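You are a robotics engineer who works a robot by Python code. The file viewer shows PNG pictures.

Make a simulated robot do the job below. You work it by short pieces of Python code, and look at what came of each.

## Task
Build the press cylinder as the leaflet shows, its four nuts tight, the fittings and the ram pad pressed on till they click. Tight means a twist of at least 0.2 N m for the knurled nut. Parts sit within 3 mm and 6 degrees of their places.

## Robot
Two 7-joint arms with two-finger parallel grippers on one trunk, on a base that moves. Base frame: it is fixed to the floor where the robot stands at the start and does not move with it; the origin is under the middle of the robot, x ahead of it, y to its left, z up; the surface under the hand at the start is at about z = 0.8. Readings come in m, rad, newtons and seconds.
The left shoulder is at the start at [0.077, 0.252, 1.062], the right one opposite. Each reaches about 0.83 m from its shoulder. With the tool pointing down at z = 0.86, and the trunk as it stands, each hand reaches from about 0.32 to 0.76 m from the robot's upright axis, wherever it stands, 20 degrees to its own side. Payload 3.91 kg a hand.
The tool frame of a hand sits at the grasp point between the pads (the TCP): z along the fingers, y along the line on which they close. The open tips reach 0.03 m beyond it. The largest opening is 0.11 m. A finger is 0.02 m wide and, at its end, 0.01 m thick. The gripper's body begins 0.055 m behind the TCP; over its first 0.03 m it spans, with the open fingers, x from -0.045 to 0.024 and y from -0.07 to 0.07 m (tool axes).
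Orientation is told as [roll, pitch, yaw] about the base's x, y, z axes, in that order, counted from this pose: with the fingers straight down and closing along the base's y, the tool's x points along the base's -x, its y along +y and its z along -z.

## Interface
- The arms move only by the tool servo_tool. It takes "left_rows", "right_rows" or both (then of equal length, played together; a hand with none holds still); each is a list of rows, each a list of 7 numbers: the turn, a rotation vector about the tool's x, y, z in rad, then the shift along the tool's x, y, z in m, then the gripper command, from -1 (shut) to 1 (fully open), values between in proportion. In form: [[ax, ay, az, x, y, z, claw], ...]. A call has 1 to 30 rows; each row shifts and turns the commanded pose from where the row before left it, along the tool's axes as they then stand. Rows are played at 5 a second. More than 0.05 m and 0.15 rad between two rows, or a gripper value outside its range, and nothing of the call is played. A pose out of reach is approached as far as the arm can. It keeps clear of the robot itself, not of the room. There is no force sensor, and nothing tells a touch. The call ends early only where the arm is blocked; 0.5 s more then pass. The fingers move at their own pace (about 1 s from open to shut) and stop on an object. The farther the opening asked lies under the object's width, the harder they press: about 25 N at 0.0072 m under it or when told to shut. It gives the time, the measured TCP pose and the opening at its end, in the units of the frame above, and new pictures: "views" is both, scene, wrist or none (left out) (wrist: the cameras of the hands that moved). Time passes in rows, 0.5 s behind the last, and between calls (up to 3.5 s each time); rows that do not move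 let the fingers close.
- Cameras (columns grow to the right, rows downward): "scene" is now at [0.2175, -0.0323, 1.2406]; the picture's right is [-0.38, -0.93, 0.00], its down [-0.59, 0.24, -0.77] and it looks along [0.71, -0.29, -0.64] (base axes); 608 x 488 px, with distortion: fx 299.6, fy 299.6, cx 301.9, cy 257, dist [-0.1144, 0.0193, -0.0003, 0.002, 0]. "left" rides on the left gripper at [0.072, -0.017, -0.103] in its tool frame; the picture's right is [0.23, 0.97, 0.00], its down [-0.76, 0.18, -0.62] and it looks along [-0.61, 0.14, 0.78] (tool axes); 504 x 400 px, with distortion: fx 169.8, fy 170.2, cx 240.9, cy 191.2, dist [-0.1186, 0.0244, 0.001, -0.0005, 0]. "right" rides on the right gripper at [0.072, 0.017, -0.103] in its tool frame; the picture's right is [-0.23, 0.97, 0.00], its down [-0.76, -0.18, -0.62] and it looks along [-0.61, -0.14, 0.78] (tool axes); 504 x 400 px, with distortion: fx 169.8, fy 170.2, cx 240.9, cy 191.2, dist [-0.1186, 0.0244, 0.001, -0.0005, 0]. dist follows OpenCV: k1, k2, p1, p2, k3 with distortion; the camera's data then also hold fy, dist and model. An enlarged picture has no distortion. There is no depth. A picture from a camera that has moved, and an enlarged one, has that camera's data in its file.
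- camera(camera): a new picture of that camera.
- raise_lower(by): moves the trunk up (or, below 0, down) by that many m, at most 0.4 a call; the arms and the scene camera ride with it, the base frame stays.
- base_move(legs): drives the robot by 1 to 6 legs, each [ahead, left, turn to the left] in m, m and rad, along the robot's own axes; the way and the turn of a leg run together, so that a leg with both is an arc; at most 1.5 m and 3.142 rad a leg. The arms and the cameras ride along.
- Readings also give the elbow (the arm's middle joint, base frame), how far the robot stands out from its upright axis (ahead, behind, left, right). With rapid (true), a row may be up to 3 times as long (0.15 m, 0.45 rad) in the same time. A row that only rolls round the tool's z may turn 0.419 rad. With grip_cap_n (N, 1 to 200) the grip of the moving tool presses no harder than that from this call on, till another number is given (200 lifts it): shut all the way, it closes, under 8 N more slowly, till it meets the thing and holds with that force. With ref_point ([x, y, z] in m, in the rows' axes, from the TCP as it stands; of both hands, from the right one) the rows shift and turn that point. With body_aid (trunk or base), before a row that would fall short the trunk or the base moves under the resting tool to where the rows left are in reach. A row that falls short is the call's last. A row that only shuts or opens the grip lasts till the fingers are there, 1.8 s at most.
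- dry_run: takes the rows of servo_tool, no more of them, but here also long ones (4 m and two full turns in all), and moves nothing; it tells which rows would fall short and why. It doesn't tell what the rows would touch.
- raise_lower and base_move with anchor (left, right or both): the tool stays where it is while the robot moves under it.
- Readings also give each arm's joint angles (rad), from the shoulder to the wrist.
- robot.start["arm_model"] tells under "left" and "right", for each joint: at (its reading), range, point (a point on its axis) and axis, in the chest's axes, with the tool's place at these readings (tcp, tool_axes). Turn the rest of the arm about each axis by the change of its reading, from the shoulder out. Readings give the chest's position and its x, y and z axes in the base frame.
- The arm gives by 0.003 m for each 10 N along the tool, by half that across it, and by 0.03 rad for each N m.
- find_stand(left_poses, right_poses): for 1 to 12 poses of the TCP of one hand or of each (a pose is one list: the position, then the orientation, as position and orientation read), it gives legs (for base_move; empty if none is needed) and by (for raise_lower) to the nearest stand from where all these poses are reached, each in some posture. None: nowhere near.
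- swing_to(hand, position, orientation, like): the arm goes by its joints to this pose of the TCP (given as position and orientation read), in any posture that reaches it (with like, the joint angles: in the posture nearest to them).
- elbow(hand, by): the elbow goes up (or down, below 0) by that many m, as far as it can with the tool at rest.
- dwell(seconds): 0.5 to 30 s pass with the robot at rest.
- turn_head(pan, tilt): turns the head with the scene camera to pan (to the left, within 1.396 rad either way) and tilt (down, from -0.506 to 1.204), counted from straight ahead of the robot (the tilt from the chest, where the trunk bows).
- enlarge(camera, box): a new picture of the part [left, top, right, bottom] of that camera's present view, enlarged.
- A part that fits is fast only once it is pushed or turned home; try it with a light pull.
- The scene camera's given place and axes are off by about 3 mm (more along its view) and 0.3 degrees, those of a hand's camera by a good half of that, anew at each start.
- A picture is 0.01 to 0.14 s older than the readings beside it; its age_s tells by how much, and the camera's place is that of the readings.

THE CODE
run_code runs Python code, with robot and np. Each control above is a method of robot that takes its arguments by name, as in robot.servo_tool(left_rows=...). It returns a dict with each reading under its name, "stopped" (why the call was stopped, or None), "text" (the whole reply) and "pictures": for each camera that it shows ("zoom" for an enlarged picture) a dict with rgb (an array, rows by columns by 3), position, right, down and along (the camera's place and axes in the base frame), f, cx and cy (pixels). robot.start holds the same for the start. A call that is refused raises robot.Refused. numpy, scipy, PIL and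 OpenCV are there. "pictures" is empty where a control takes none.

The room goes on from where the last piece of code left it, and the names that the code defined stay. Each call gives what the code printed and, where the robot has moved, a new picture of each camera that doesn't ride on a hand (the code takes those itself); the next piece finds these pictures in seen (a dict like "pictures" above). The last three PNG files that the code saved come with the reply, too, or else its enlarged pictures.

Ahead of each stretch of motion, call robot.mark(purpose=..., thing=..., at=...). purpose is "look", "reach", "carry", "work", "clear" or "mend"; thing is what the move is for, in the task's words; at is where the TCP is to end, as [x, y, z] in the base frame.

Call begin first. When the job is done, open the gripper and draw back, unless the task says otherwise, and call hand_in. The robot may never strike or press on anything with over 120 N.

Request:
begin()

```text
The code runs in /workdir/runs/start0.
t: 0.0
left_position: [0.3924, 0.1794, 1.0082]
left_orientation: [-0.002, -0.001, -0.001]
left_grip_width: 0.1102
left_joint angles: [2.229, 0.773, -1.208, 2.171, 1.883, -1.878, 1.457]
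left_elbow: [0.3327, 0.4627, 1.0968]
right_position: [0.3845, -0.1968, 1.0806]
right_orientation: [0.0, 0.001, 0.001]
right_grip_width: 0.11
right_joint angles: [2.337, 0.77, -1.1, 2.082, -1.107, 2.011, -1.686]
right_elbow: [0.3285, -0.4633, 1.1282]
trunk travel left (down, up): [-0.325, 0.189]
robot x, y, heading: [0.0007, -0.0013, -0.0]
stands out: [0.441, 0.311, 0.537, 0.539]
chest position: [0.0608, 0.0002, 1.0726]
chest axes: [[0.8457, 0.0, -0.5337], [0.0, 1.0, 0.0], [0.5337, 0.0, 0.8457]]
head pan, tilt: [-0.389, 0.693]
at 0 s; pictures: scene
```

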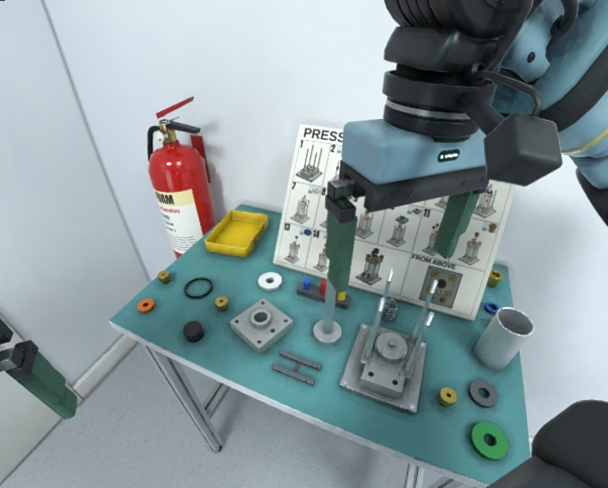

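```python
import numpy as np, cv2, json
from PIL import Image
print(robot.start.keys())
for k,v in robot.start.items():
    if k not in('pictures',): print(k, v)
def save(p,name,scale=1):
    im=Image.fromarray(p['rgb'])
    if scale!=1: im=im.resize((int(im.width*scale),int(im.height*scale)),Image.LANCZOS)
    im.save(name)
r=robot.camera(camera='left'); L0=r['pictures']['left']; save(L0,'l.png',2)
r=robot.camera(camera='right'); R0=r['pictures']['right']; save(R0,'r.png',2)
r=robot.enlarge(camera='scene',box=[270,110,520,330]); Z=r['pictures']['zoom']; save(Z,'z.png')
print({k:(v if k!='rgb' else v.shape) for k,v in Z.items()})
print({k:(v if k!='rgb' else v.shape) for k,v in R0.items()})
```

```text
dict_keys(['stopped', 'text', 't', 'left_position', 'left_orientation', 'left_grip_width', 'left_joint angles', 'left_elbow', 'right_position', 'right_orientation', 'right_grip_width', 'right_joint angles', 'right_elbow', 'trunk travel left (down, up)', 'robot x, y, heading', 'stands out', 'chest position', 'chest axes', 'head pan, tilt', 'pictures', 'arm_model'])
stopped None
text t: 0.0
left_position: [0.3924, 0.1794, 1.0082]
left_orientation: [-0.002, -0.001, -0.001]
left_grip_width: 0.1102
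left_joint angles: [2.229, 0.773, -1.208, 2.171, 1.883, -1.878, 1.457]
left_elbow: [0.3327, 0.4627, 1.0968]
right_position: [0.3845, -0.1968, 1.0806]
right_orientation: [0.0, 0.001, 0.001]
right_grip_width: 0.11
right_joint angles: [2.337, 0.77, -1.1, 2.082, -1.107, 2.011, -1.686]
right_elbow: [0.3285, -0.4633, 1.1282]
trunk travel left (down, up): [-0.325, 0.189]
robot x, y, heading: [0.0007, -0.0013, -0.0]
stands out: [0.441, 0.311, 0.537, 0.539]
chest position: [0.0608, 0.0002, 1.0726]
chest axes: [[0.8457, 0.0, -0.5337], [0.0, 1.0, 0.0], [0.5337, 0.0, 0.8457]]
head pan, tilt: [-0.389, 0.693]
t 0.0
left_position [0.3924, 0.1794, 1.0082]
left_orientation [-0.002, -0.001, -0.001]
left_grip_width 0.1102
left_joint angles [2.229, 0.773, -1.208, 2.171, 1.883, -1.878, 1.457]
left_elbow [0.3327, 0.4627, 1.0968]
right_position [0.3845, -0.1968, 1.0806]
right_orientation [0.0, 0.001, 0.001]
right_grip_width 0.11
right_joint angles [2.337, 0.77, -1.1, 2.082, -1.107, 2.011, -1.686]
right_elbow [0.3285, -0.4633, 1.1282]
trunk travel left (down, up) [-0.325, 0.189]
robot x, y, heading [0.0007, -0.0013, -0.0]
stands out [0.441, 0.311, 0.537, 0.539]
chest position [0.0608, 0.0002, 1.0726]
chest axes [[0.8457, 0.0, -0.5337], [0.0, 1.0, 0.0], [0.5337, 0.0, 0.8457]]
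head pan, tilt [-0.389, 0.693]
arm_model {'left': {'at': [2.22948, 0.77336, -1.20847, 2.17136, 1.88234, -1.8785, 1.45822], 'range': [[-1.15192, 2.96706], [-0.40143, 2.56563], [-2.56563, 2.56563], [0.03491, 2.51327], [-2.86234, 2.86234], [-2.00713, 2.00713], [-3.00197, 3.00197]], 'point': [[0.02, 0.182, 0.0], [0.02, 0.252, 0.0], [0.0765, 0.3217, 0.0437], [0.2173, 0.4644, 0.1662], [0.2292, 0.3773, 0.2194], [0.214, 0.1795, 0.2849], [0.2434, 0.1794, 0.2384]], 'axis': [[0.0, -1.0, 0.0], [-0.6121, 0.0, 0.7908], [-0.5659, -0.6985, -0.438], [0.7682, -0.2537, -0.5878], [0.0727, 0.9468, -0.3136], [-0.8409, -0.1108, -0.5297], [-0.5331, 0.0012, 0.8461]], 'slides': [False, False, False, False, False, False, False], 'tcp': [0.3153, 0.1793, 0.1241], 'tool_axes': [[-0.8461, 0.0016, -0.5331], [0.002, 1.0, -0.0002], [0.5331, -0.0012, -0.8461]]}, 'right': {'at': [2.33734, 0.76917, -1.10008, 2.08288, -1.10602, 2.00992, -1.68651], 'range': [[-1.15192, 2.96706], [-0.40143, 2.56563], [-2.56563, 2.56563], [0.03491, 2.51327], [-2.86234, 2.86234], [-2.00713, 2.00713], [-3.00197, 3.00197]], 'point': [[0.02, -0.182, 0.0], [0.02, -0.252, 0.0], [0.0717, -0.3214, 0.0498], [0.1962, -0.4643, 0.1885], [0.1981, -0.3847, 0.2535], [0.1691, -0.1969, 0.3403], [0.1985, -0.1969, 0.2938]], 'axis': [[0.0, -1.0, 0.0], [0.6936, 0.0, -0.7204], [0.5175, -0.6956, 0.4983], [-0.8454, -0.3258, 0.4232], [-0.1385, 0.899, 0.4154], [-0.84, 0.1155, -0.5301], [0.5337, 0.0, -0.8457]], 'slides': [False, False, False, False, False, False, False], 'tcp': [0.2705, -0.1969, 0.1796], 'tool_axes': [[-0.8457, 0.0001, -0.5337], [0.0, 1.0, 0.0001], [0.5337, 0.0, -0.8457]]}}
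{'position': array([ 0.2175, -0.0323,  1.2406]), 'right': array([-0.38 , -0.925,  0.   ]), 'down': array([-0.5904,  0.2425, -0.7698]), 'along': array([ 0.7121, -0.2925, -0.6383]), 'f': 610.3, 'cx': 95.3, 'cy': 327.1, 'age_s': 0.046, 'rgb': (486, 608, 3)}
{'position': array([ 0.311 , -0.181 ,  1.1831]), 'right': array([2.269e-01, 9.739e-01, 9.000e-04]), 'down': array([ 0.7621, -0.1782,  0.6224]), 'along': array([ 0.6064, -0.1405, -0.7827]), 'f': 169.8, 'cx': 240.9, 'cy': 191.2, 'fy': 170.2, 'dist': array([-0.1186,  0.0244,  0.001 , -0.0005,  0.    ]), 'model': 'radial', 'age_s': 0.036, 'rgb': (400, 504, 3)}
at 0 s; pictures: l.png, r.png, z.png
```

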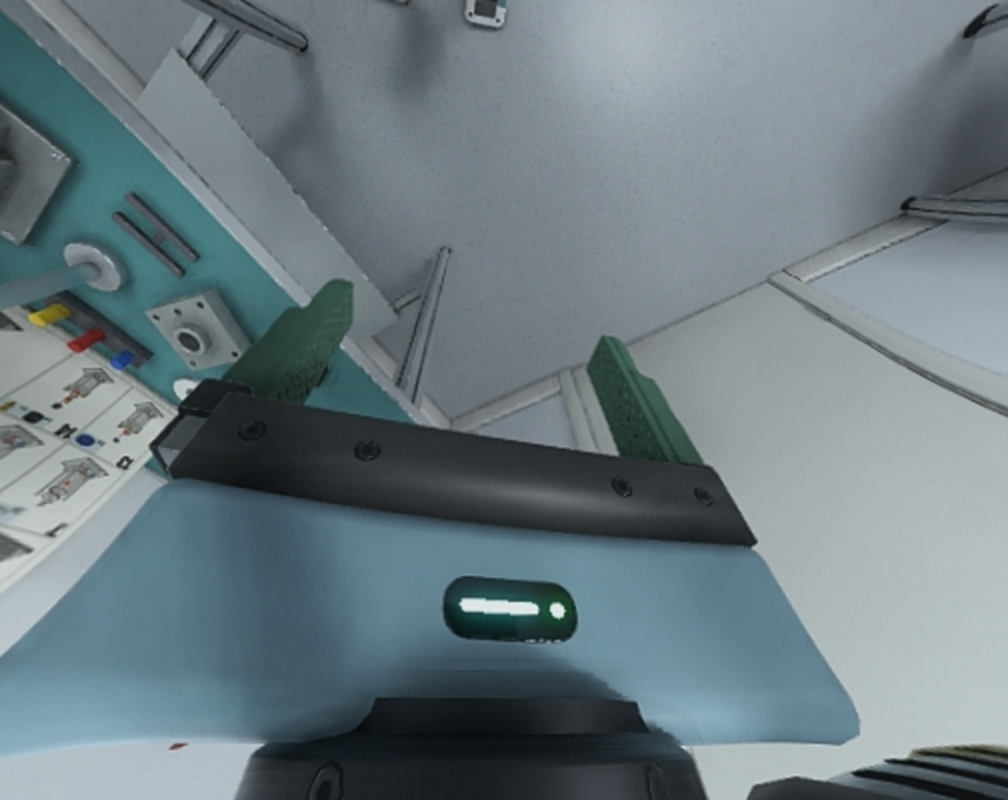

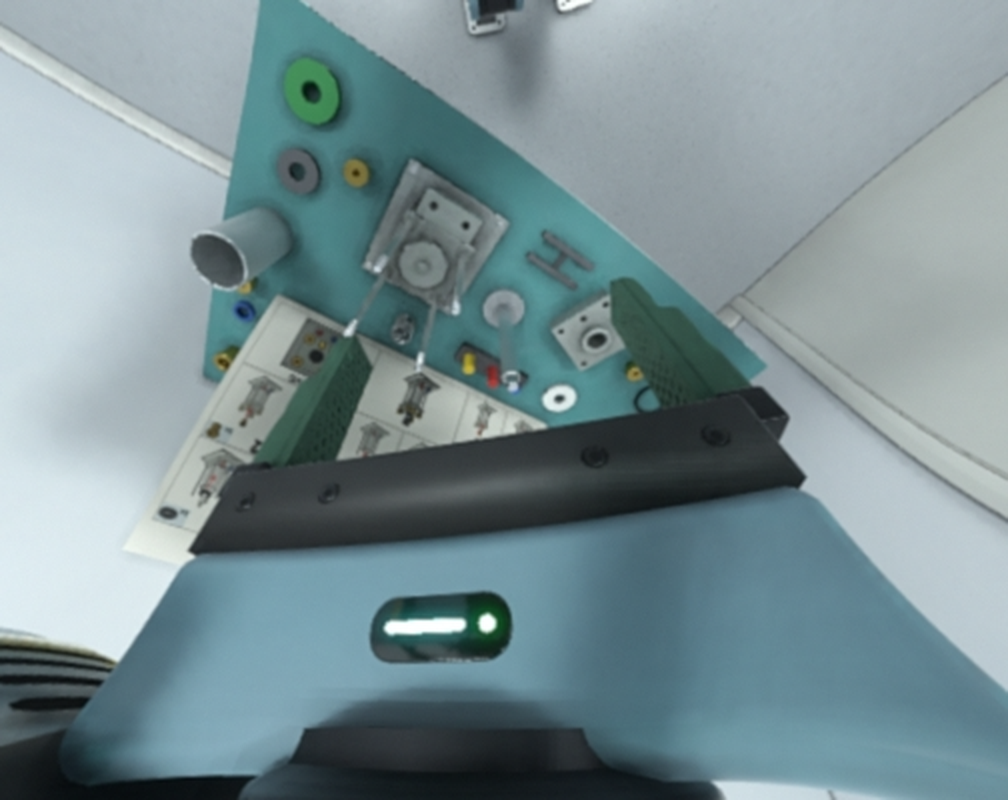

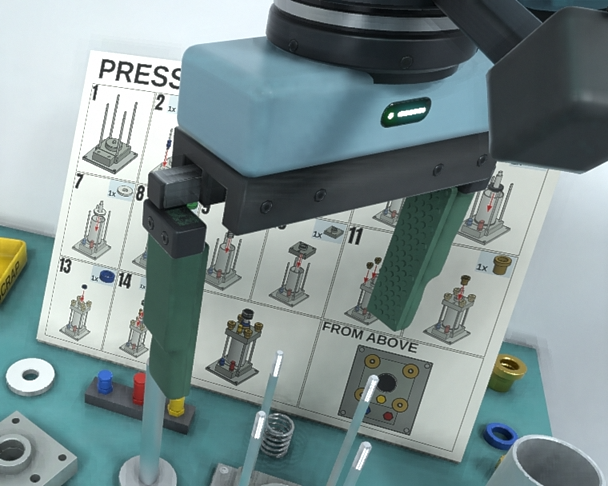

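```python
from scipy.spatial.transform import Rotation as Rot
def ray(p,u,v):
    f=p['f']; fy=p.get('fy',f)
    if 'dist' in p and p['dist'] is not None:
        K=np.array([[f,0,p['cx']],[0,fy,p['cy']],[0,0,1]])
        xy=cv2.undistortPointsIter(np.array([[[u,v]]],float),K,np.array(p['dist'],float),None,None,(cv2.TERM_CRITERIA_COUNT|cv2.TERM_CRITERIA_EPS,100,1e-9))[0,0]
    else: xy=((u-p['cx'])/f,(v-p['cy'])/fy)
    d=np.array(p['right'])*xy[0]+np.array(p['down'])*xy[1]+np.array(p['along'])
    return np.array(p['position']),d/np.linalg.norm(d)
def onz(p,u,v,z):
    o,d=ray(p,u,v); return o+d*(z-o[2])/d[2]
def proj(p,X):
    X=np.atleast_2d(X)-np.array(p['position'])
    x=X@np.array(p['right']);y=X@np.array(p['down']);z=X@np.array(p['along'])
    x=x/z;y=y/z
    if 'dist' in p and p['dist'] is not None:
        k1,k2,p1,p2,k3=p['dist']; r2=x*x+y*y
        s=1+k1*r2+k2*r2*r2+k3*r2**3
        x,y=x*s+2*p1*x*y+p2*(r2+2*x*x), y*s+p1*(r2+2*y*y)+2*p2*x*y
    return np.c_[x*p['f']+p['cx'],y*p.get('fy',p['f'])+p['cy']]
def tri(*obs):
    A=np.zeros((3,3));b=np.zeros(3);rs=[]
    for p,u,v in obs:
        o,d=ray(p,u,v);M=np.eye(3)-np.outer(d,d);A+=M;b+=M@o;rs.append((o,M))
    X=np.linalg.solve(A,b)
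    return X,[float(np.linalg.norm(M@(X-o))) for o,M in rs]
S0=robot.start['pictures']['scene']
print({k:(v if k!='rgb' else v.shape) for k,v in S0.items()})
for nm,a,b in [('green',(489,440),(312/2,91/2)),('grey',(483,392),(298/2,171/2)),('white',(270,280),(560/2,398/2)),('nut',(448,394),(356/2,173/2)),('corner',(110,322),(766/2,370/2))]:
    print(nm,tri((S0,*a),(R0,*b)))
for nm,a in [('FL',(110,322)),('BL',(241,205)),('BR',(508,266)),('front',(470,480)),('right',(528,440)),('base',(385,365))]:
    print(nm,onz(S0,*a,0.8))
def zoom(cam,box,name=None):
    p=robot.enlarge(camera=cam,box=[int(b) for b in box])['pictures']['zoom']
    if name: save(p,name)
    return p
Z1=zoom('scene',[120,240,300,384],'z1.png')
Z2=zoom('scene',[270,265,450,420],'z2.png')
Z3=zoom('scene',[400,260,570,470],'z3.png')
```

```text
{'position': array([ 0.2175, -0.0323,  1.2406]), 'right': array([-0.38 , -0.925,  0.   ]), 'down': array([-0.5904,  0.2425, -0.7698]), 'along': array([ 0.7121, -0.2925, -0.6383]), 'f': 299.6, 'cx': 301.9, 'cy': 257.0, 'fy': 299.6, 'dist': array([-0.1144,  0.0193, -0.0003,  0.002 ,  0.    ]), 'model': 'radial', 'age_s': 0.046, 'rgb': (488, 608, 3)}
green (array([ 0.23984172, -0.32442537,  0.79799106]), [0.00021021568267439337, 0.00021021568267445744])
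grey (array([ 0.29756345, -0.369939  ,  0.79918766]), [5.718660279476229e-05, 5.718660279471684e-05])
white (array([ 0.66104002, -0.14211902,  0.80305081]), [6.183602514343651e-05, 6.183602514346418e-05])
nut (array([ 0.31619529, -0.30756467,  0.81315049]), [8.458191270128687e-05, 8.458191270130675e-05])
corner (array([0.6919095 , 0.18964029, 0.78357945]), [0.004657520735396823, 0.004657520735396599])
FL [0.66846203 0.17972529 0.8       ]
BL [ 0.99935912 -0.15927815  0.8       ]
BR [ 0.49534855 -0.66708239  0.8       ]
front [ 0.21377011 -0.2624937   0.8       ]
right [ 0.21364896 -0.37462979  0.8       ]
base [ 0.40213682 -0.25451744  0.8       ]
at 0 s; pictures: z1.png, z2.png, z3.png
```

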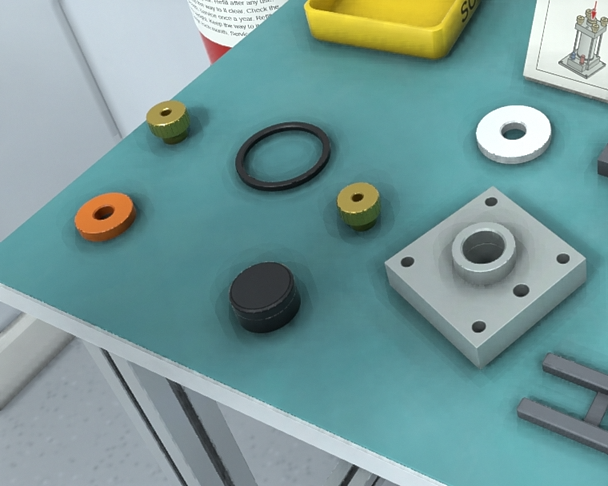

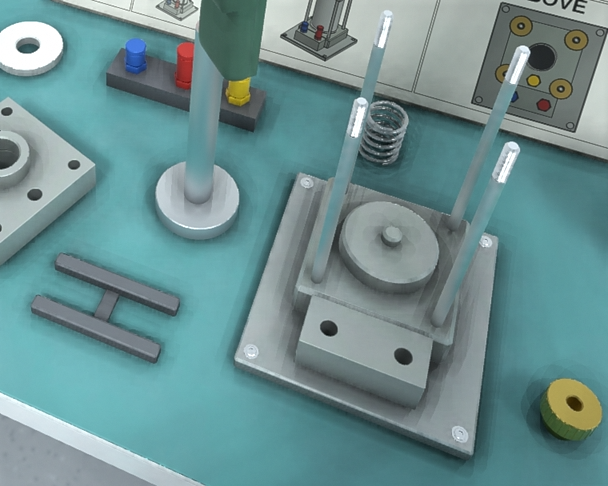

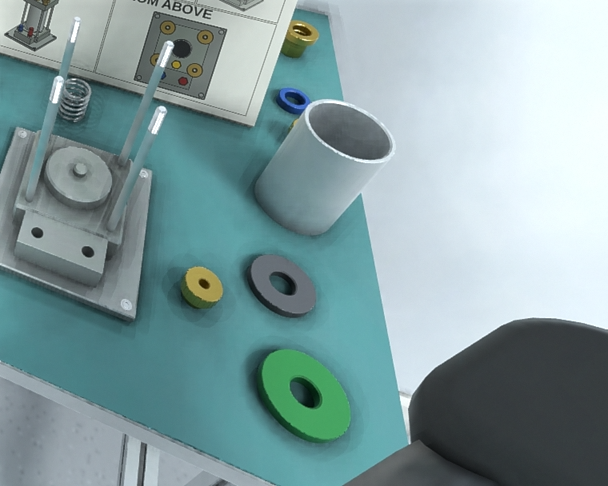

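```python
Zr1=zoom('right',[150,60,280,200],'z1.png')
Zr2=zoom('right',[80,90,180,200],'z2.png')
Zl1=zoom('left',[0,60,140,280],'z3.png')
for z in (Z2,Zr1,Zr2,Zl1): print({k:(v if k!='rgb' else v.shape) for k,v in z.items()})
```

```text
{'position': array([ 0.2175, -0.0323,  1.2406]), 'right': array([-0.38 , -0.925,  0.   ]), 'down': array([-0.5904,  0.2425, -0.7698]), 'along': array([ 0.7121, -0.2925, -0.6383]), 'f': 879.8, 'cx': 121.7, 'cy': -23.7, 'age_s': 0.046, 'rgb': (486, 608, 3)}
{'position': array([ 0.311 , -0.181 ,  1.1831]), 'right': array([2.269e-01, 9.739e-01, 9.000e-04]), 'down': array([ 0.7621, -0.1782,  0.6224]), 'along': array([ 0.6064, -0.1405, -0.7827]), 'f': 433.3, 'cx': 326.5, 'cy': 372.3, 'age_s': 0.036, 'rgb': (396, 504, 3)}
{'position': array([ 0.311 , -0.181 ,  1.1831]), 'right': array([2.269e-01, 9.739e-01, 9.000e-04]), 'down': array([ 0.7621, -0.1782,  0.6224]), 'along': array([ 0.6064, -0.1405, -0.7827]), 'f': 533.4, 'cx': 639.2, 'cy': 365.3, 'age_s': 0.036, 'rgb': (396, 504, 3)}
{'position': array([0.3209, 0.163 , 1.1122]), 'right': array([-0.2253,  0.9743, -0.0012]), 'down': array([0.7618, 0.1769, 0.6232]), 'along': array([ 0.6074,  0.1394, -0.782 ]), 'f': 263.5, 'cx': 522.6, 'cy': 237.8, 'age_s': 0.047, 'rgb': (396, 504, 3)}
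at 0 s; pictures: z1.png, z2.png, z3.png
```

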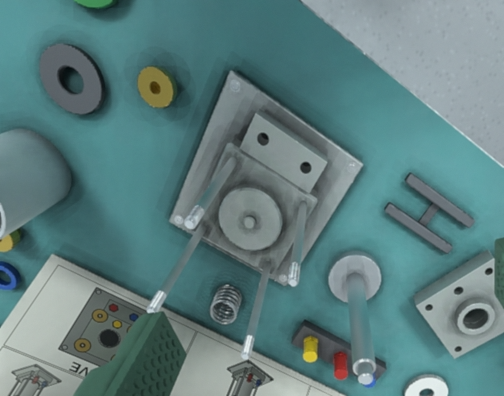

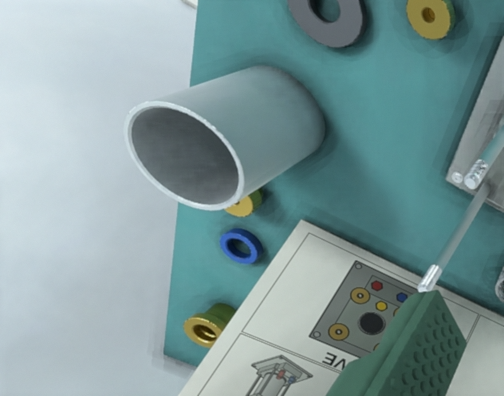

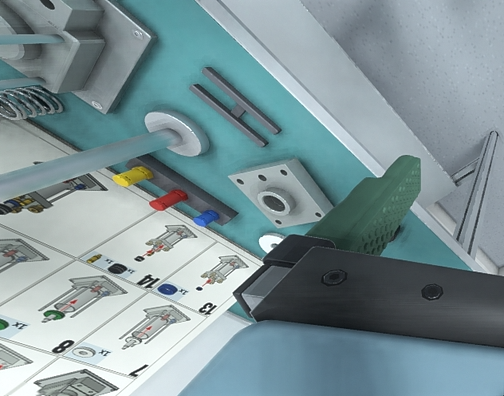

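```python
h=np.radians(-45.8); U=np.array([np.cos(h),np.sin(h),0]); V=np.array([-np.sin(h),np.cos(h),0])
def uv(X): return np.round([X@U,X@V,X[2]],4)
for nm,a,b in [('rodFL',(361,102),(293,282)),('rodFR',(512,146),(191,225)),('rodBL',(387,13),(247,355)),('rodBR',(523,49),(153,307)),('boss',(392,233),(249,222)),('holeL',(328,328),(306,168)),('holeR',(403,356),(263,138)),('plateFL',(235,359),(363,165)),('plateFR',(472,455),(231,70))]:
    X,e=tri((Z2,*a),(Zr1,*b)); print(nm,X.round(4),uv(X),np.round(e,4))
X,e=tri((Z2,198,198),(Zr1,355,276),(Zl1,176,134));print('piston',X,uv(X),e)
o,d=ray(Zr1,366,375); t=((X-o)[:2]@d[:2])/(d[:2]@d[:2]); print('piston top',o+t*d)
for nm,a in [('FL',(110,322)),('BL',(241,205)),('BR',(508,266)),('front',(470,480)),('right',(528,440)),('leafL',(275,263)),('leafR',(475,320)),('orange',(146,305)),('nutL',(164,277)),('ring',(198,288)),('pad',(193,331)),('nut2',(222,303)),('cap',(262,325)),('white',(270,280)),('H',(296,368)),('barrel',(494,352)),('blue',(492,309)),('gland',(495,278)),('green',(489,440)),('grey',(483,392)),('spring',(391,314))]:
    print(nm,uv(onz(S0,*a,0.797)))
print(tri((Z,92,50),(S0,300,125)))
```

```text
rodFL [ 0.4172 -0.2255  0.9566] [0.4525 0.1418 0.9566] [0.0006 0.0006]
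rodFR [ 0.3734 -0.269   0.9563] [0.4532 0.0801 0.9563] [0.0007 0.0007]
rodBL [ 0.4581 -0.2674  0.9598] [0.511  0.142  0.9598] [0.0006 0.0006]
rodBR [ 0.4121 -0.3081  0.9618] [0.5082 0.0807 0.9618] [0. 0.]
boss [ 0.4152 -0.2685  0.8376] [0.482  0.1104 0.8376] [0.0001 0.0001]
holeL [ 0.3905 -0.216   0.8188] [0.4271 0.1294 0.8188] [0.0005 0.0005]
holeR [ 0.3631 -0.2416  0.8203] [0.4264 0.0918 0.8203] [0.0002 0.0002]
plateFL [ 0.4037 -0.1718  0.7964] [0.4046 0.1697 0.7964] [0.0007 0.0007]
plateFR [ 0.3186 -0.2547  0.7957] [0.4047 0.0509 0.7957] [0.0003 0.0003]
piston [ 0.49688291 -0.19577048  0.80655448] [0.4868 0.2197 0.8066] [0.0023965195997599537, 0.001034211842455413, 0.0033337268261127897]
piston top [ 0.49681885 -0.19653669  0.95407675]
FL [0.3383 0.6077 0.797 ]
BL [0.8152 0.6086 0.797 ]
BR [ 0.828  -0.1116  0.797 ]
front [ 0.3383 -0.0309  0.797 ]
right [ 0.4192 -0.1097  0.797 ]
leafL [0.6217 0.394  0.797 ]
leafR [ 0.6239 -0.0322  0.797 ]
orange [0.4024 0.5736 0.797 ]
nutL [0.4812 0.5978 0.797 ]
ring [0.4856 0.5056 0.797 ]
pad [0.3928 0.4445 0.797 ]
nut2 [0.4718 0.4347 0.797 ]
cap [0.4572 0.3359 0.797 ]
white [0.5682 0.3782 0.797 ]
H [0.403  0.2431 0.797 ]
barrel [ 0.5602 -0.065   0.797 ]
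blue [ 0.6671 -0.0659  0.797 ]
gland [ 0.7695 -0.0778  0.797 ]
green [ 0.4003 -0.0544  0.797 ]
grey [ 0.4741 -0.0454  0.797 ]
spring [0.5769 0.1229 0.797 ]
(array([ 0.2175, -0.0323,  1.2406]), [9.368720660967413e-16, 1.0919578190534297e-15])
at 0 s; pictures: none, as the robot has not moved
```

```python
zoom('right',[190,0,330,70],'z1.png')
zoom('left',[60,0,300,120],'z2.png')
zoom('scene',[100,300,500,488],'z3.png')
print(uv(onz(S0,217,448,0)), uv(onz(R0,243,10,0)),onz(R0,243,10,0),onz(L0,243,8,0), uv(onz(L0,152,22,0)), uv(onz(L0,223,124,0)))
def P(u,v,z): return U*u+V*v+np.array([0,0,z])
def pose(u,v,z,yaw=0): return list(P(u,v,z))+[0,0,h+yaw]
rp=[pose(0.76,-0.075,0.83,-np.pi/2),pose(0.40,-0.054,0.82),pose(0.481,0.111,0.85),pose(0.481,0.111,1.12),pose(0.487,0.22,0.93),pose(0.58,0.25,0.83)]
lp=[pose(0.40,0.574,0.82),pose(0.48,0.59,0.82),pose(0.481,0.111,0.85),pose(0.481,0.111,1.12),pose(0.568,0.378,0.82),pose(0.39,0.444,0.82)]
r=robot.find_stand(left_poses=lp,right_poses=rp); print(r['text'])
```

```text
[0.3771 0.5737 0.    ] [ 0.1259 -0.0297  0.    ] [ 0.06647789 -0.11102076  0.        ] [0.07991922 0.1169253  0.        ] [ 0.3856 -0.0631  0.    ] [0.3786 0.5665 0.    ]
legs: [[0.075, 0.0, 0.0], [0.0, 0.0, -0.524]]
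by: 0.1
at 0 s; pictures: scene, z1.png, z2.png, z3.png
```

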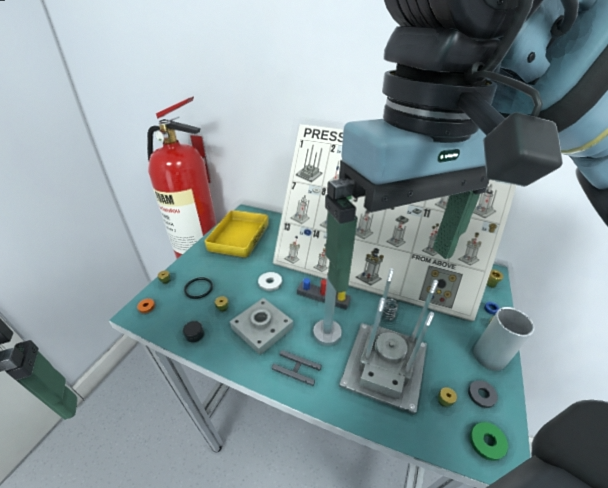

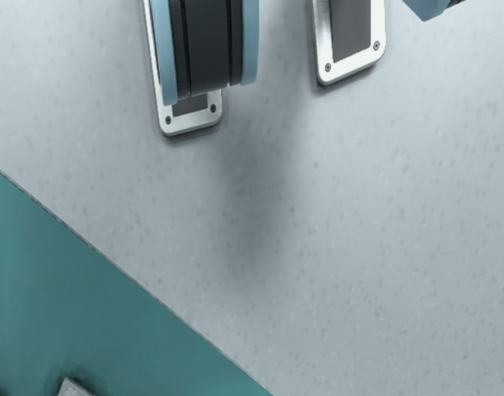

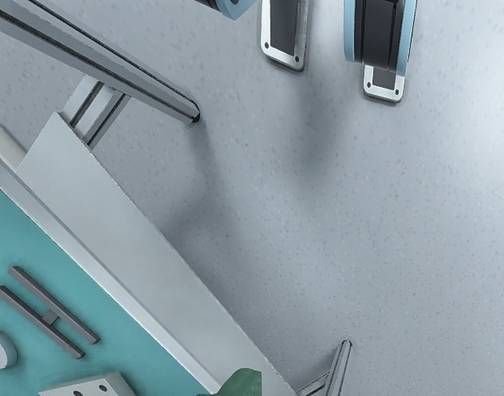

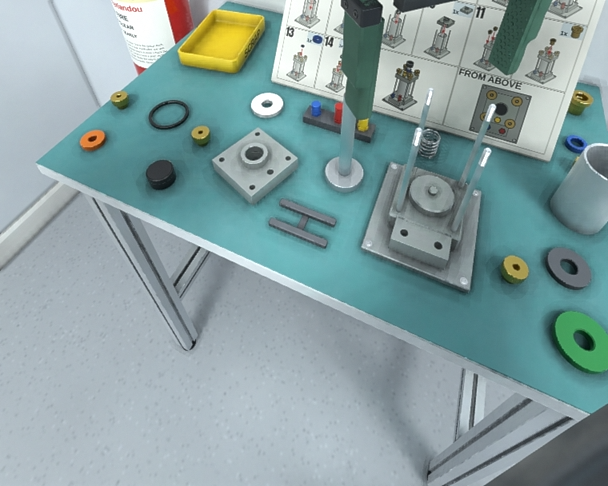

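```python
for a in [(78,395),(135,345),(20,440)]: print('scene',uv(onz(S0,*a,0)))
for a in [(230,212),(385,137),(500,85),(290,185)]: print('left',uv(onz(L0,*a,0)))
for a in [(0,15),(110,82),(370,150),(500,45)]: print('right',uv(onz(R0,*a,0)))
```

```text
scene [0.2696 1.2608 0.    ]
scene [0.5876 1.2184 0.    ]
scene [0.0158 1.3211 0.    ]
left [0.7815 1.2599 0.    ]
left [-0.5841  1.211   0.    ]
left [-1.2043  1.2074  0.    ]
left [0.1877 1.2541 0.    ]
right [ 0.8292 -1.0639  0.    ]
right [ 0.84   -0.5734  0.    ]
right [0.2283 1.2466 0.    ]
right [-0.5349  1.2658  0.    ]
at 0 s; pictures: none, as the robot has not moved
```

```python
d=(0.04*U+0.17*V)[:2]-np.array([0.0007,-0.0013]); th=h
c,s=np.cos(-th/2),np.sin(-th/2)
al=np.array([[c,-s],[s,c]])@d*(th/2)/np.sin(th/2)
robot.mark(purpose='look',thing='leaflet and parts of the press cylinder',at=list(P(0.425,-0.027,1.08)))
r=robot.base_move(legs=[[float(al[0]),float(al[1]),float(th)]]); print(r['text'])
r=robot.turn_head(pan=0.0,tilt=0.75); print(r['text'])
print(uv(np.array(list(r['robot x, y, heading'][:2])+[0])))
S1=r['pictures']['scene']
```

```text
t: 2.8
left_position: [0.5497, -0.068, 1.009]
left_orientation: [-0.002, 0.001, -0.812]
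left_grip_width: 0.1102
left_joint angles: [2.229, 0.773, -1.208, 2.171, 1.881, -1.878, 1.457]
left_elbow: [0.715, 0.1729, 1.0962]
right_position: [0.2718, -0.3223, 1.0799]
right_orientation: [0.001, -0.002, -0.81]
right_grip_width: 0.11
right_joint angles: [2.337, 0.77, -1.1, 2.082, -1.107, 2.011, -1.686]
right_elbow: [0.0367, -0.465, 1.1266]
trunk travel left (down, up): [-0.325, 0.189]
robot x, y, heading: [0.1475, 0.0938, -0.809]
stands out: [0.441, 0.311, 0.537, 0.539]
chest position: [0.1894, 0.0498, 1.0715]
chest axes: [[0.5831, -0.6123, -0.5339], [0.7241, 0.6897, -0.0002], [0.3683, -0.3864, 0.8456]]
head pan, tilt: [-0.389, 0.693]
t: 4.1
left_position: [0.5495, -0.068, 1.0091]
left_orientation: [-0.002, 0.001, -0.812]
left_grip_width: 0.1102
left_joint angles: [2.229, 0.773, -1.208, 2.171, 1.883, -1.878, 1.457]
left_elbow: [0.7132, 0.1681, 1.0972]
right_position: [0.2715, -0.3223, 1.08]
right_orientation: [0.001, -0.002, -0.81]
right_grip_width: 0.11
right_joint angles: [2.337, 0.77, -1.1, 2.082, -1.107, 2.011, -1.686]
right_elbow: [0.0367, -0.465, 1.1266]
trunk travel left (down, up): [-0.325, 0.189]
robot x, y, heading: [0.1477, 0.0939, -0.809]
stands out: [0.441, 0.311, 0.537, 0.539]
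chest position: [0.1893, 0.0498, 1.0715]
chest axes: [[0.5831, -0.6125, -0.5337], [0.7243, 0.6895, 0.0], [0.368, -0.3865, 0.8457]]
head pan, tilt: [0.002, 0.75]
[0.0357 0.1714 0.    ]
at 4 s; pictures: scene
```

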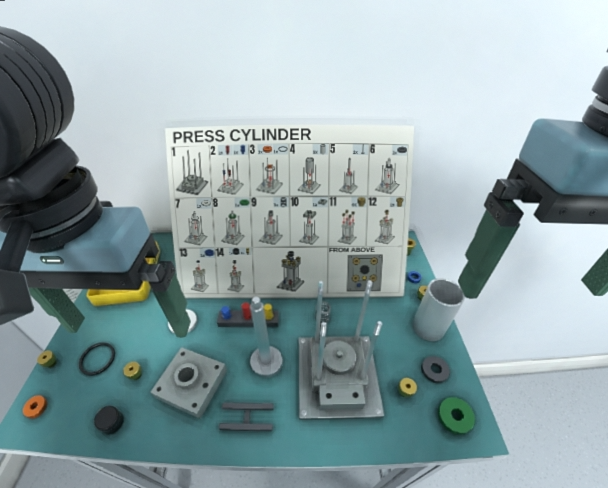

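```python
zoom('scene',[168,138,252,202],'z1.png')
zoom('scene',[246,138,330,202],'z2.png')
zoom('scene',[326,138,412,202],'z3.png')
```

```text
at 4 s; pictures: z1.png, z2.png, z3.png
```

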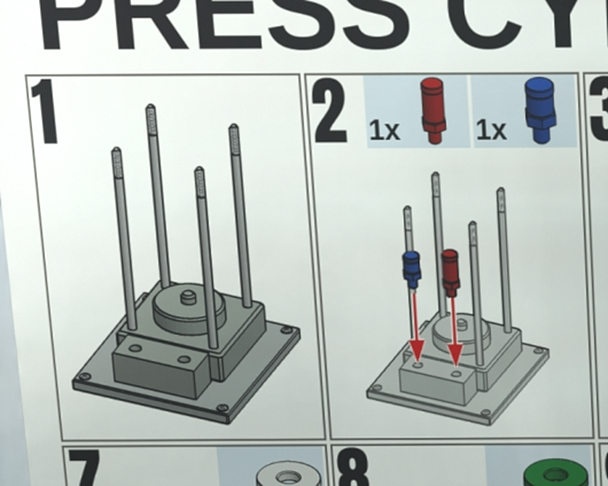

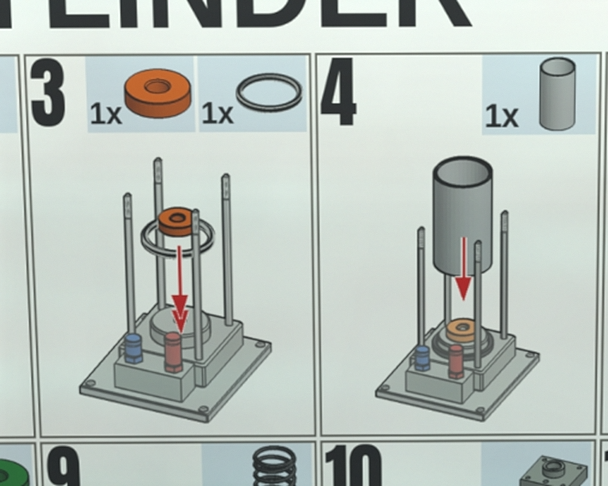

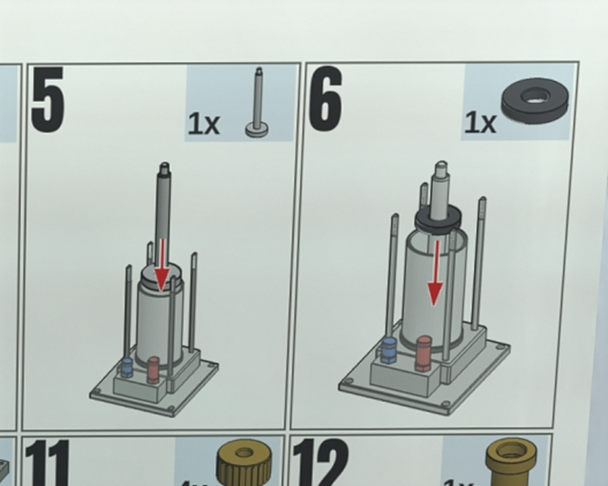

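```python
zoom('scene',[172,192,254,252],'z1.png')
zoom('scene',[248,192,330,252],'z2.png')
zoom('scene',[326,192,410,252],'z3.png')
```

```text
at 4 s; pictures: z1.png, z2.png, z3.png
```

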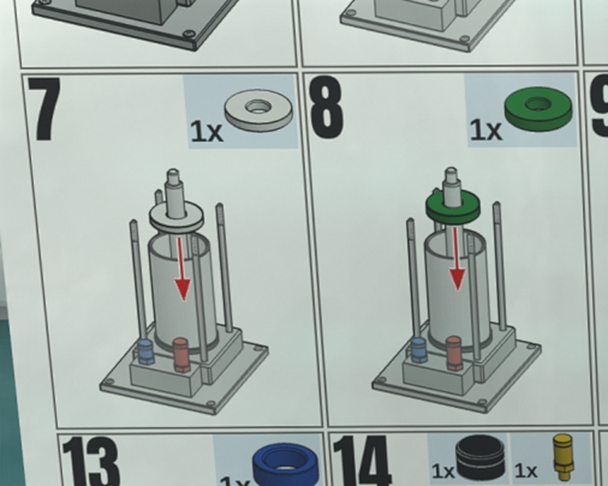

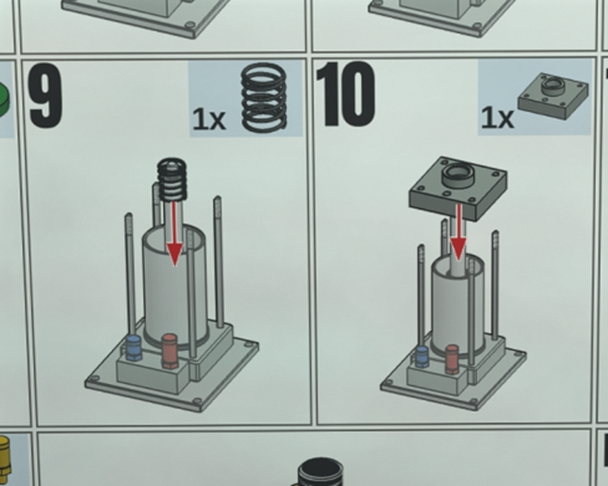

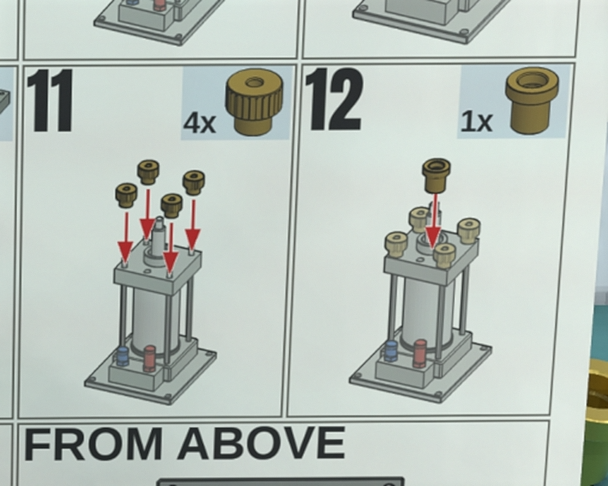

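```python
zoom('scene',[176,242,256,300],'z1.png')
zoom('scene',[252,242,330,300],'z2.png')
zoom('scene',[326,242,406,300],'z3.png')
```

```text
at 4 s; pictures: z1.png, z2.png, z3.png
```

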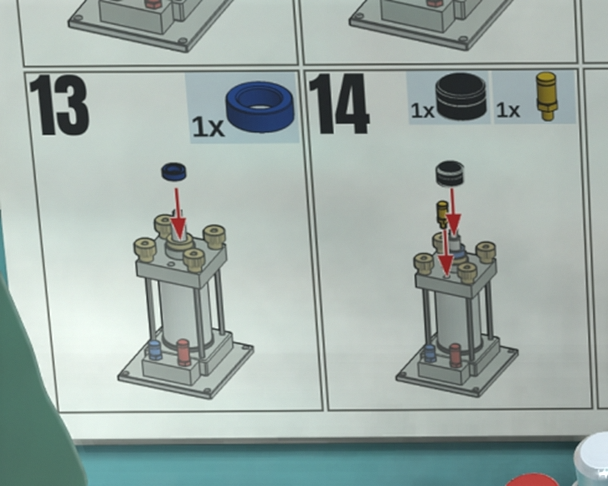

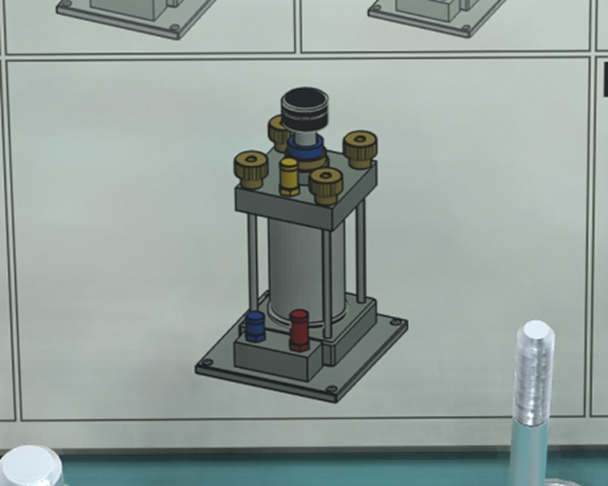

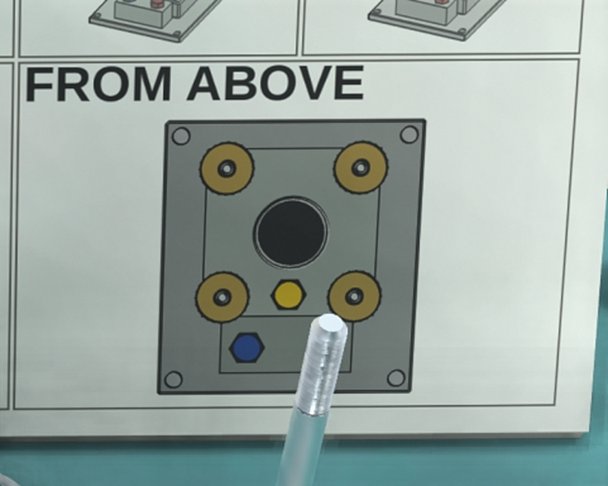

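```python
A_base=zoom('scene',[285,320,400,425],'z1.png')
A_fit=zoom('scene',[205,285,305,385],'z2.png')
A_right=zoom('scene',[385,230,480,345],'z3.png')
for z in (A_base,A_fit,A_right): print({k:(v if k!='rgb' else v.shape) for k,v in z.items()})
```

```text
{'position': array([ 0.3017, -0.0684,  1.2358]), 'right': array([-0.7232, -0.6907,  0.    ]), 'down': array([-0.4707,  0.4928, -0.7318]), 'along': array([ 0.5055, -0.5292, -0.6815]), 'f': 1288.1, 'cx': 121.3, 'cy': -272.6, 'age_s': 0.044, 'rgb': (486, 608, 3)}
{'position': array([ 0.3017, -0.0684,  1.2358]), 'right': array([-0.7232, -0.6907,  0.    ]), 'down': array([-0.4707,  0.4928, -0.7318]), 'along': array([ 0.5055, -0.5292, -0.6815]), 'f': 1393.4, 'cx': 530.8, 'cy': -130.7, 'age_s': 0.044, 'rgb': (486, 608, 3)}
{'position': array([ 0.3017, -0.0684,  1.2358]), 'right': array([-0.7232, -0.6907,  0.    ]), 'down': array([-0.4707,  0.4928, -0.7318]), 'along': array([ 0.5055, -0.5292, -0.6815]), 'f': 1207.7, 'cx': -241.5, 'cy': 113.1, 'age_s': 0.044, 'rgb': (486, 608, 3)}
at 4 s; pictures: z1.png, z2.png, z3.png
```

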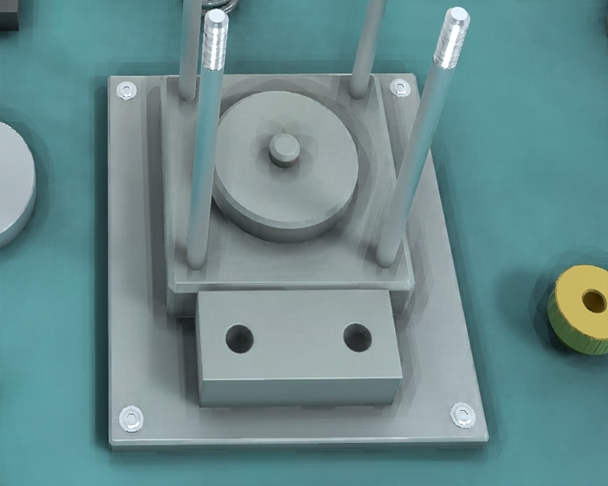

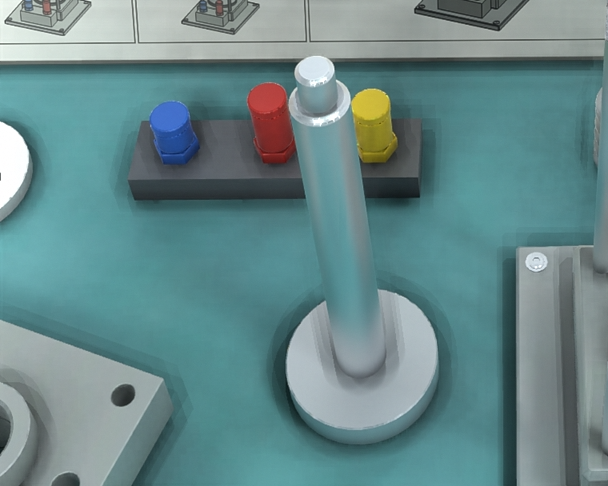

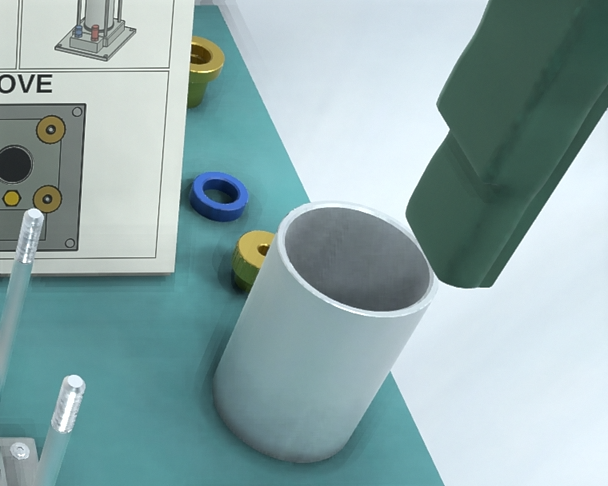

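```python
A_left=zoom('scene',[15,335,150,440],'z1.png')
A_cap=zoom('scene',[140,335,240,425],'z2.png')
A_gr=zoom('scene',[390,345,490,440],'z3.png')
```

```text
at 4 s; pictures: z1.png, z2.png, z3.png
```

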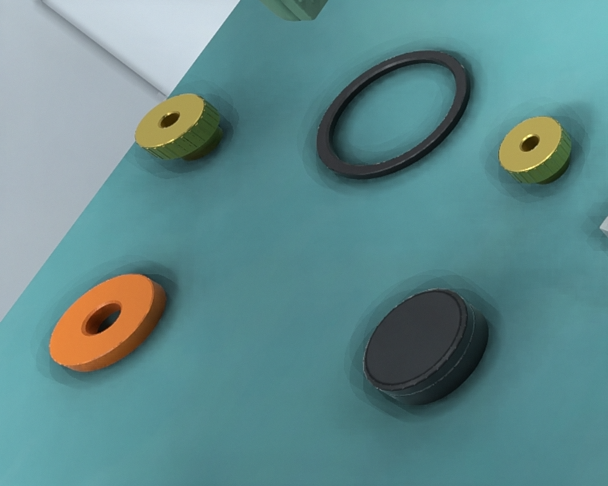

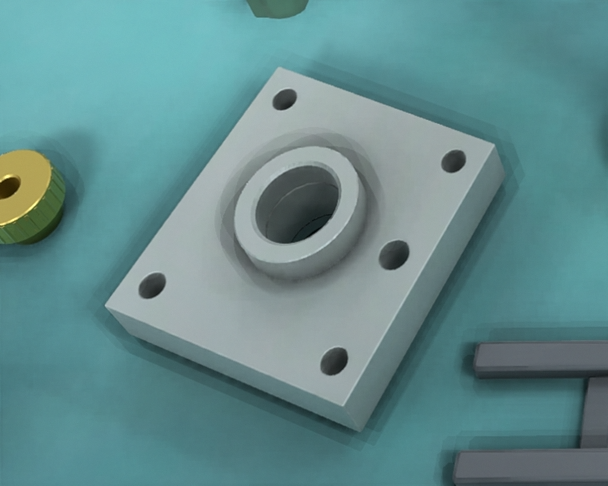

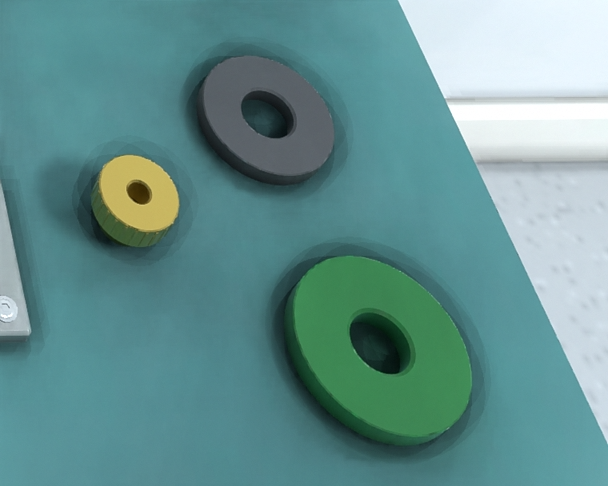

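```python
L1=robot.camera(camera='left')['pictures']['left']; save(L1,'l.png',2)
R1=robot.camera(camera='right')['pictures']['right']; save(R1,'r.png',2)
A_rods=zoom('scene',[300,272,395,348],'z3.png')
```

```text
at 4 s; pictures: l.png, r.png, z3.png
```

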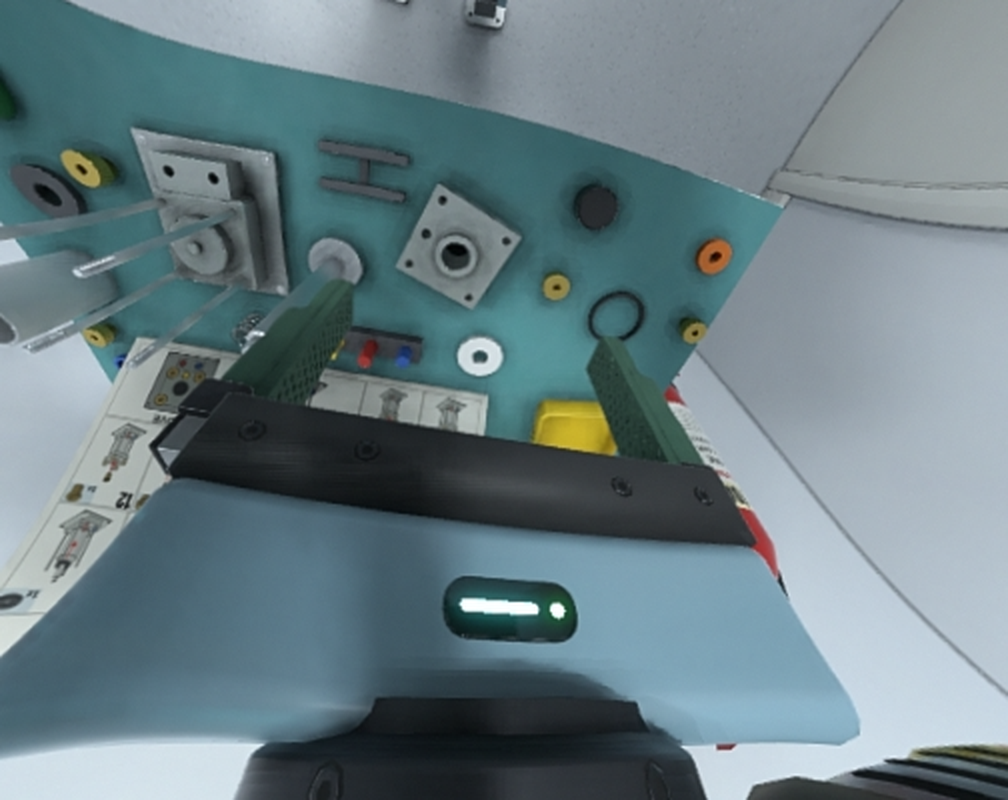

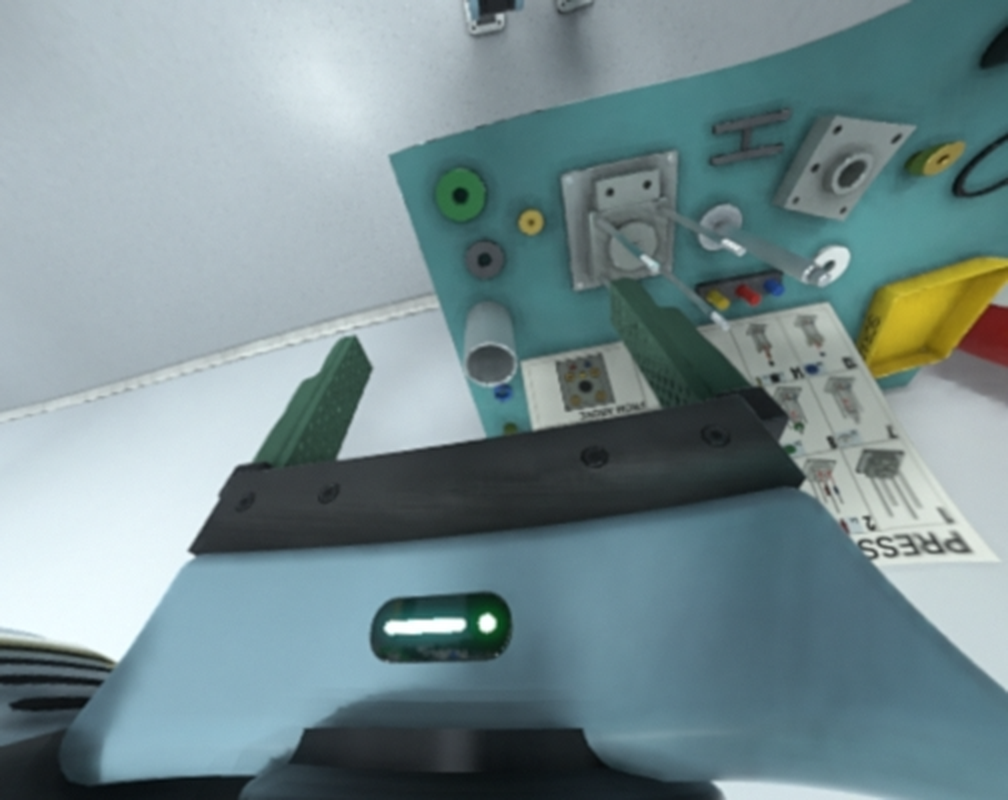

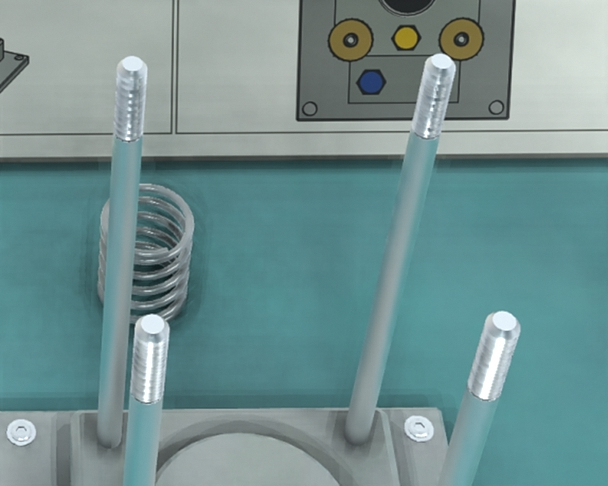

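```python
CUR={'scene':S1,'left':L1,'right':R1}
def zat(cam,X,w=None,name=None,ref=None):
    p=ref if ref is not None else CUR[cam]
    H,W=p['rgb'].shape[:2]
    if w is None: w=W/6
    hh=w*H/W
    u,v=proj(p,X)[0]
    l=np.clip(u-w/2,0,W-w); t=np.clip(v-hh/2,0,H-hh)
    z=zoom(cam,[round(l),round(t),round(l+w),round(t+hh)],name); z['cam']=cam
    return z
B_l=zat('left',P(0.465,0.111,0.82),110,'z1.png')
B_r=zat('right',P(0.465,0.111,0.82),90,'z2.png')
B_lr=zoom('left',[0,95,110,195],'z3.png')
for z in (B_l,B_r,B_lr): print({k:(v if k!='rgb' else v.shape) for k,v in z.items()})
```

```text
{'position': array([ 0.4874, -0.029 ,  1.1124]), 'right': array([ 0.5495,  0.8355, -0.0023]), 'down': array([ 0.6543, -0.4287,  0.623 ]), 'along': array([ 0.5195, -0.3438, -0.7823]), 'f': 614.2, 'cx': 810.4, 'cy': 532.2, 'age_s': 0.045, 'rgb': (396, 504, 3), 'cam': 'left'}
{'position': array([ 0.2337, -0.2595,  1.1837]), 'right': array([0.8627, 0.5056, 0.0011]), 'down': array([ 0.3952, -0.6756,  0.6225]), 'along': array([ 0.3154, -0.5367, -0.7826]), 'f': 799.5, 'cx': -116.3, 'cy': 595.7, 'age_s': 0.034, 'rgb': (396, 504, 3), 'cam': 'right'}
{'position': array([ 0.4874, -0.029 ,  1.1124]), 'right': array([ 0.5495,  0.8355, -0.0023]), 'down': array([ 0.6543, -0.4287,  0.623 ]), 'along': array([ 0.5195, -0.3438, -0.7823]), 'f': 578.0, 'cx': 967.7, 'cy': 381.6, 'age_s': 0.045, 'rgb': (396, 504, 3)}
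at 4 s; pictures: z1.png, z2.png, z3.png
```

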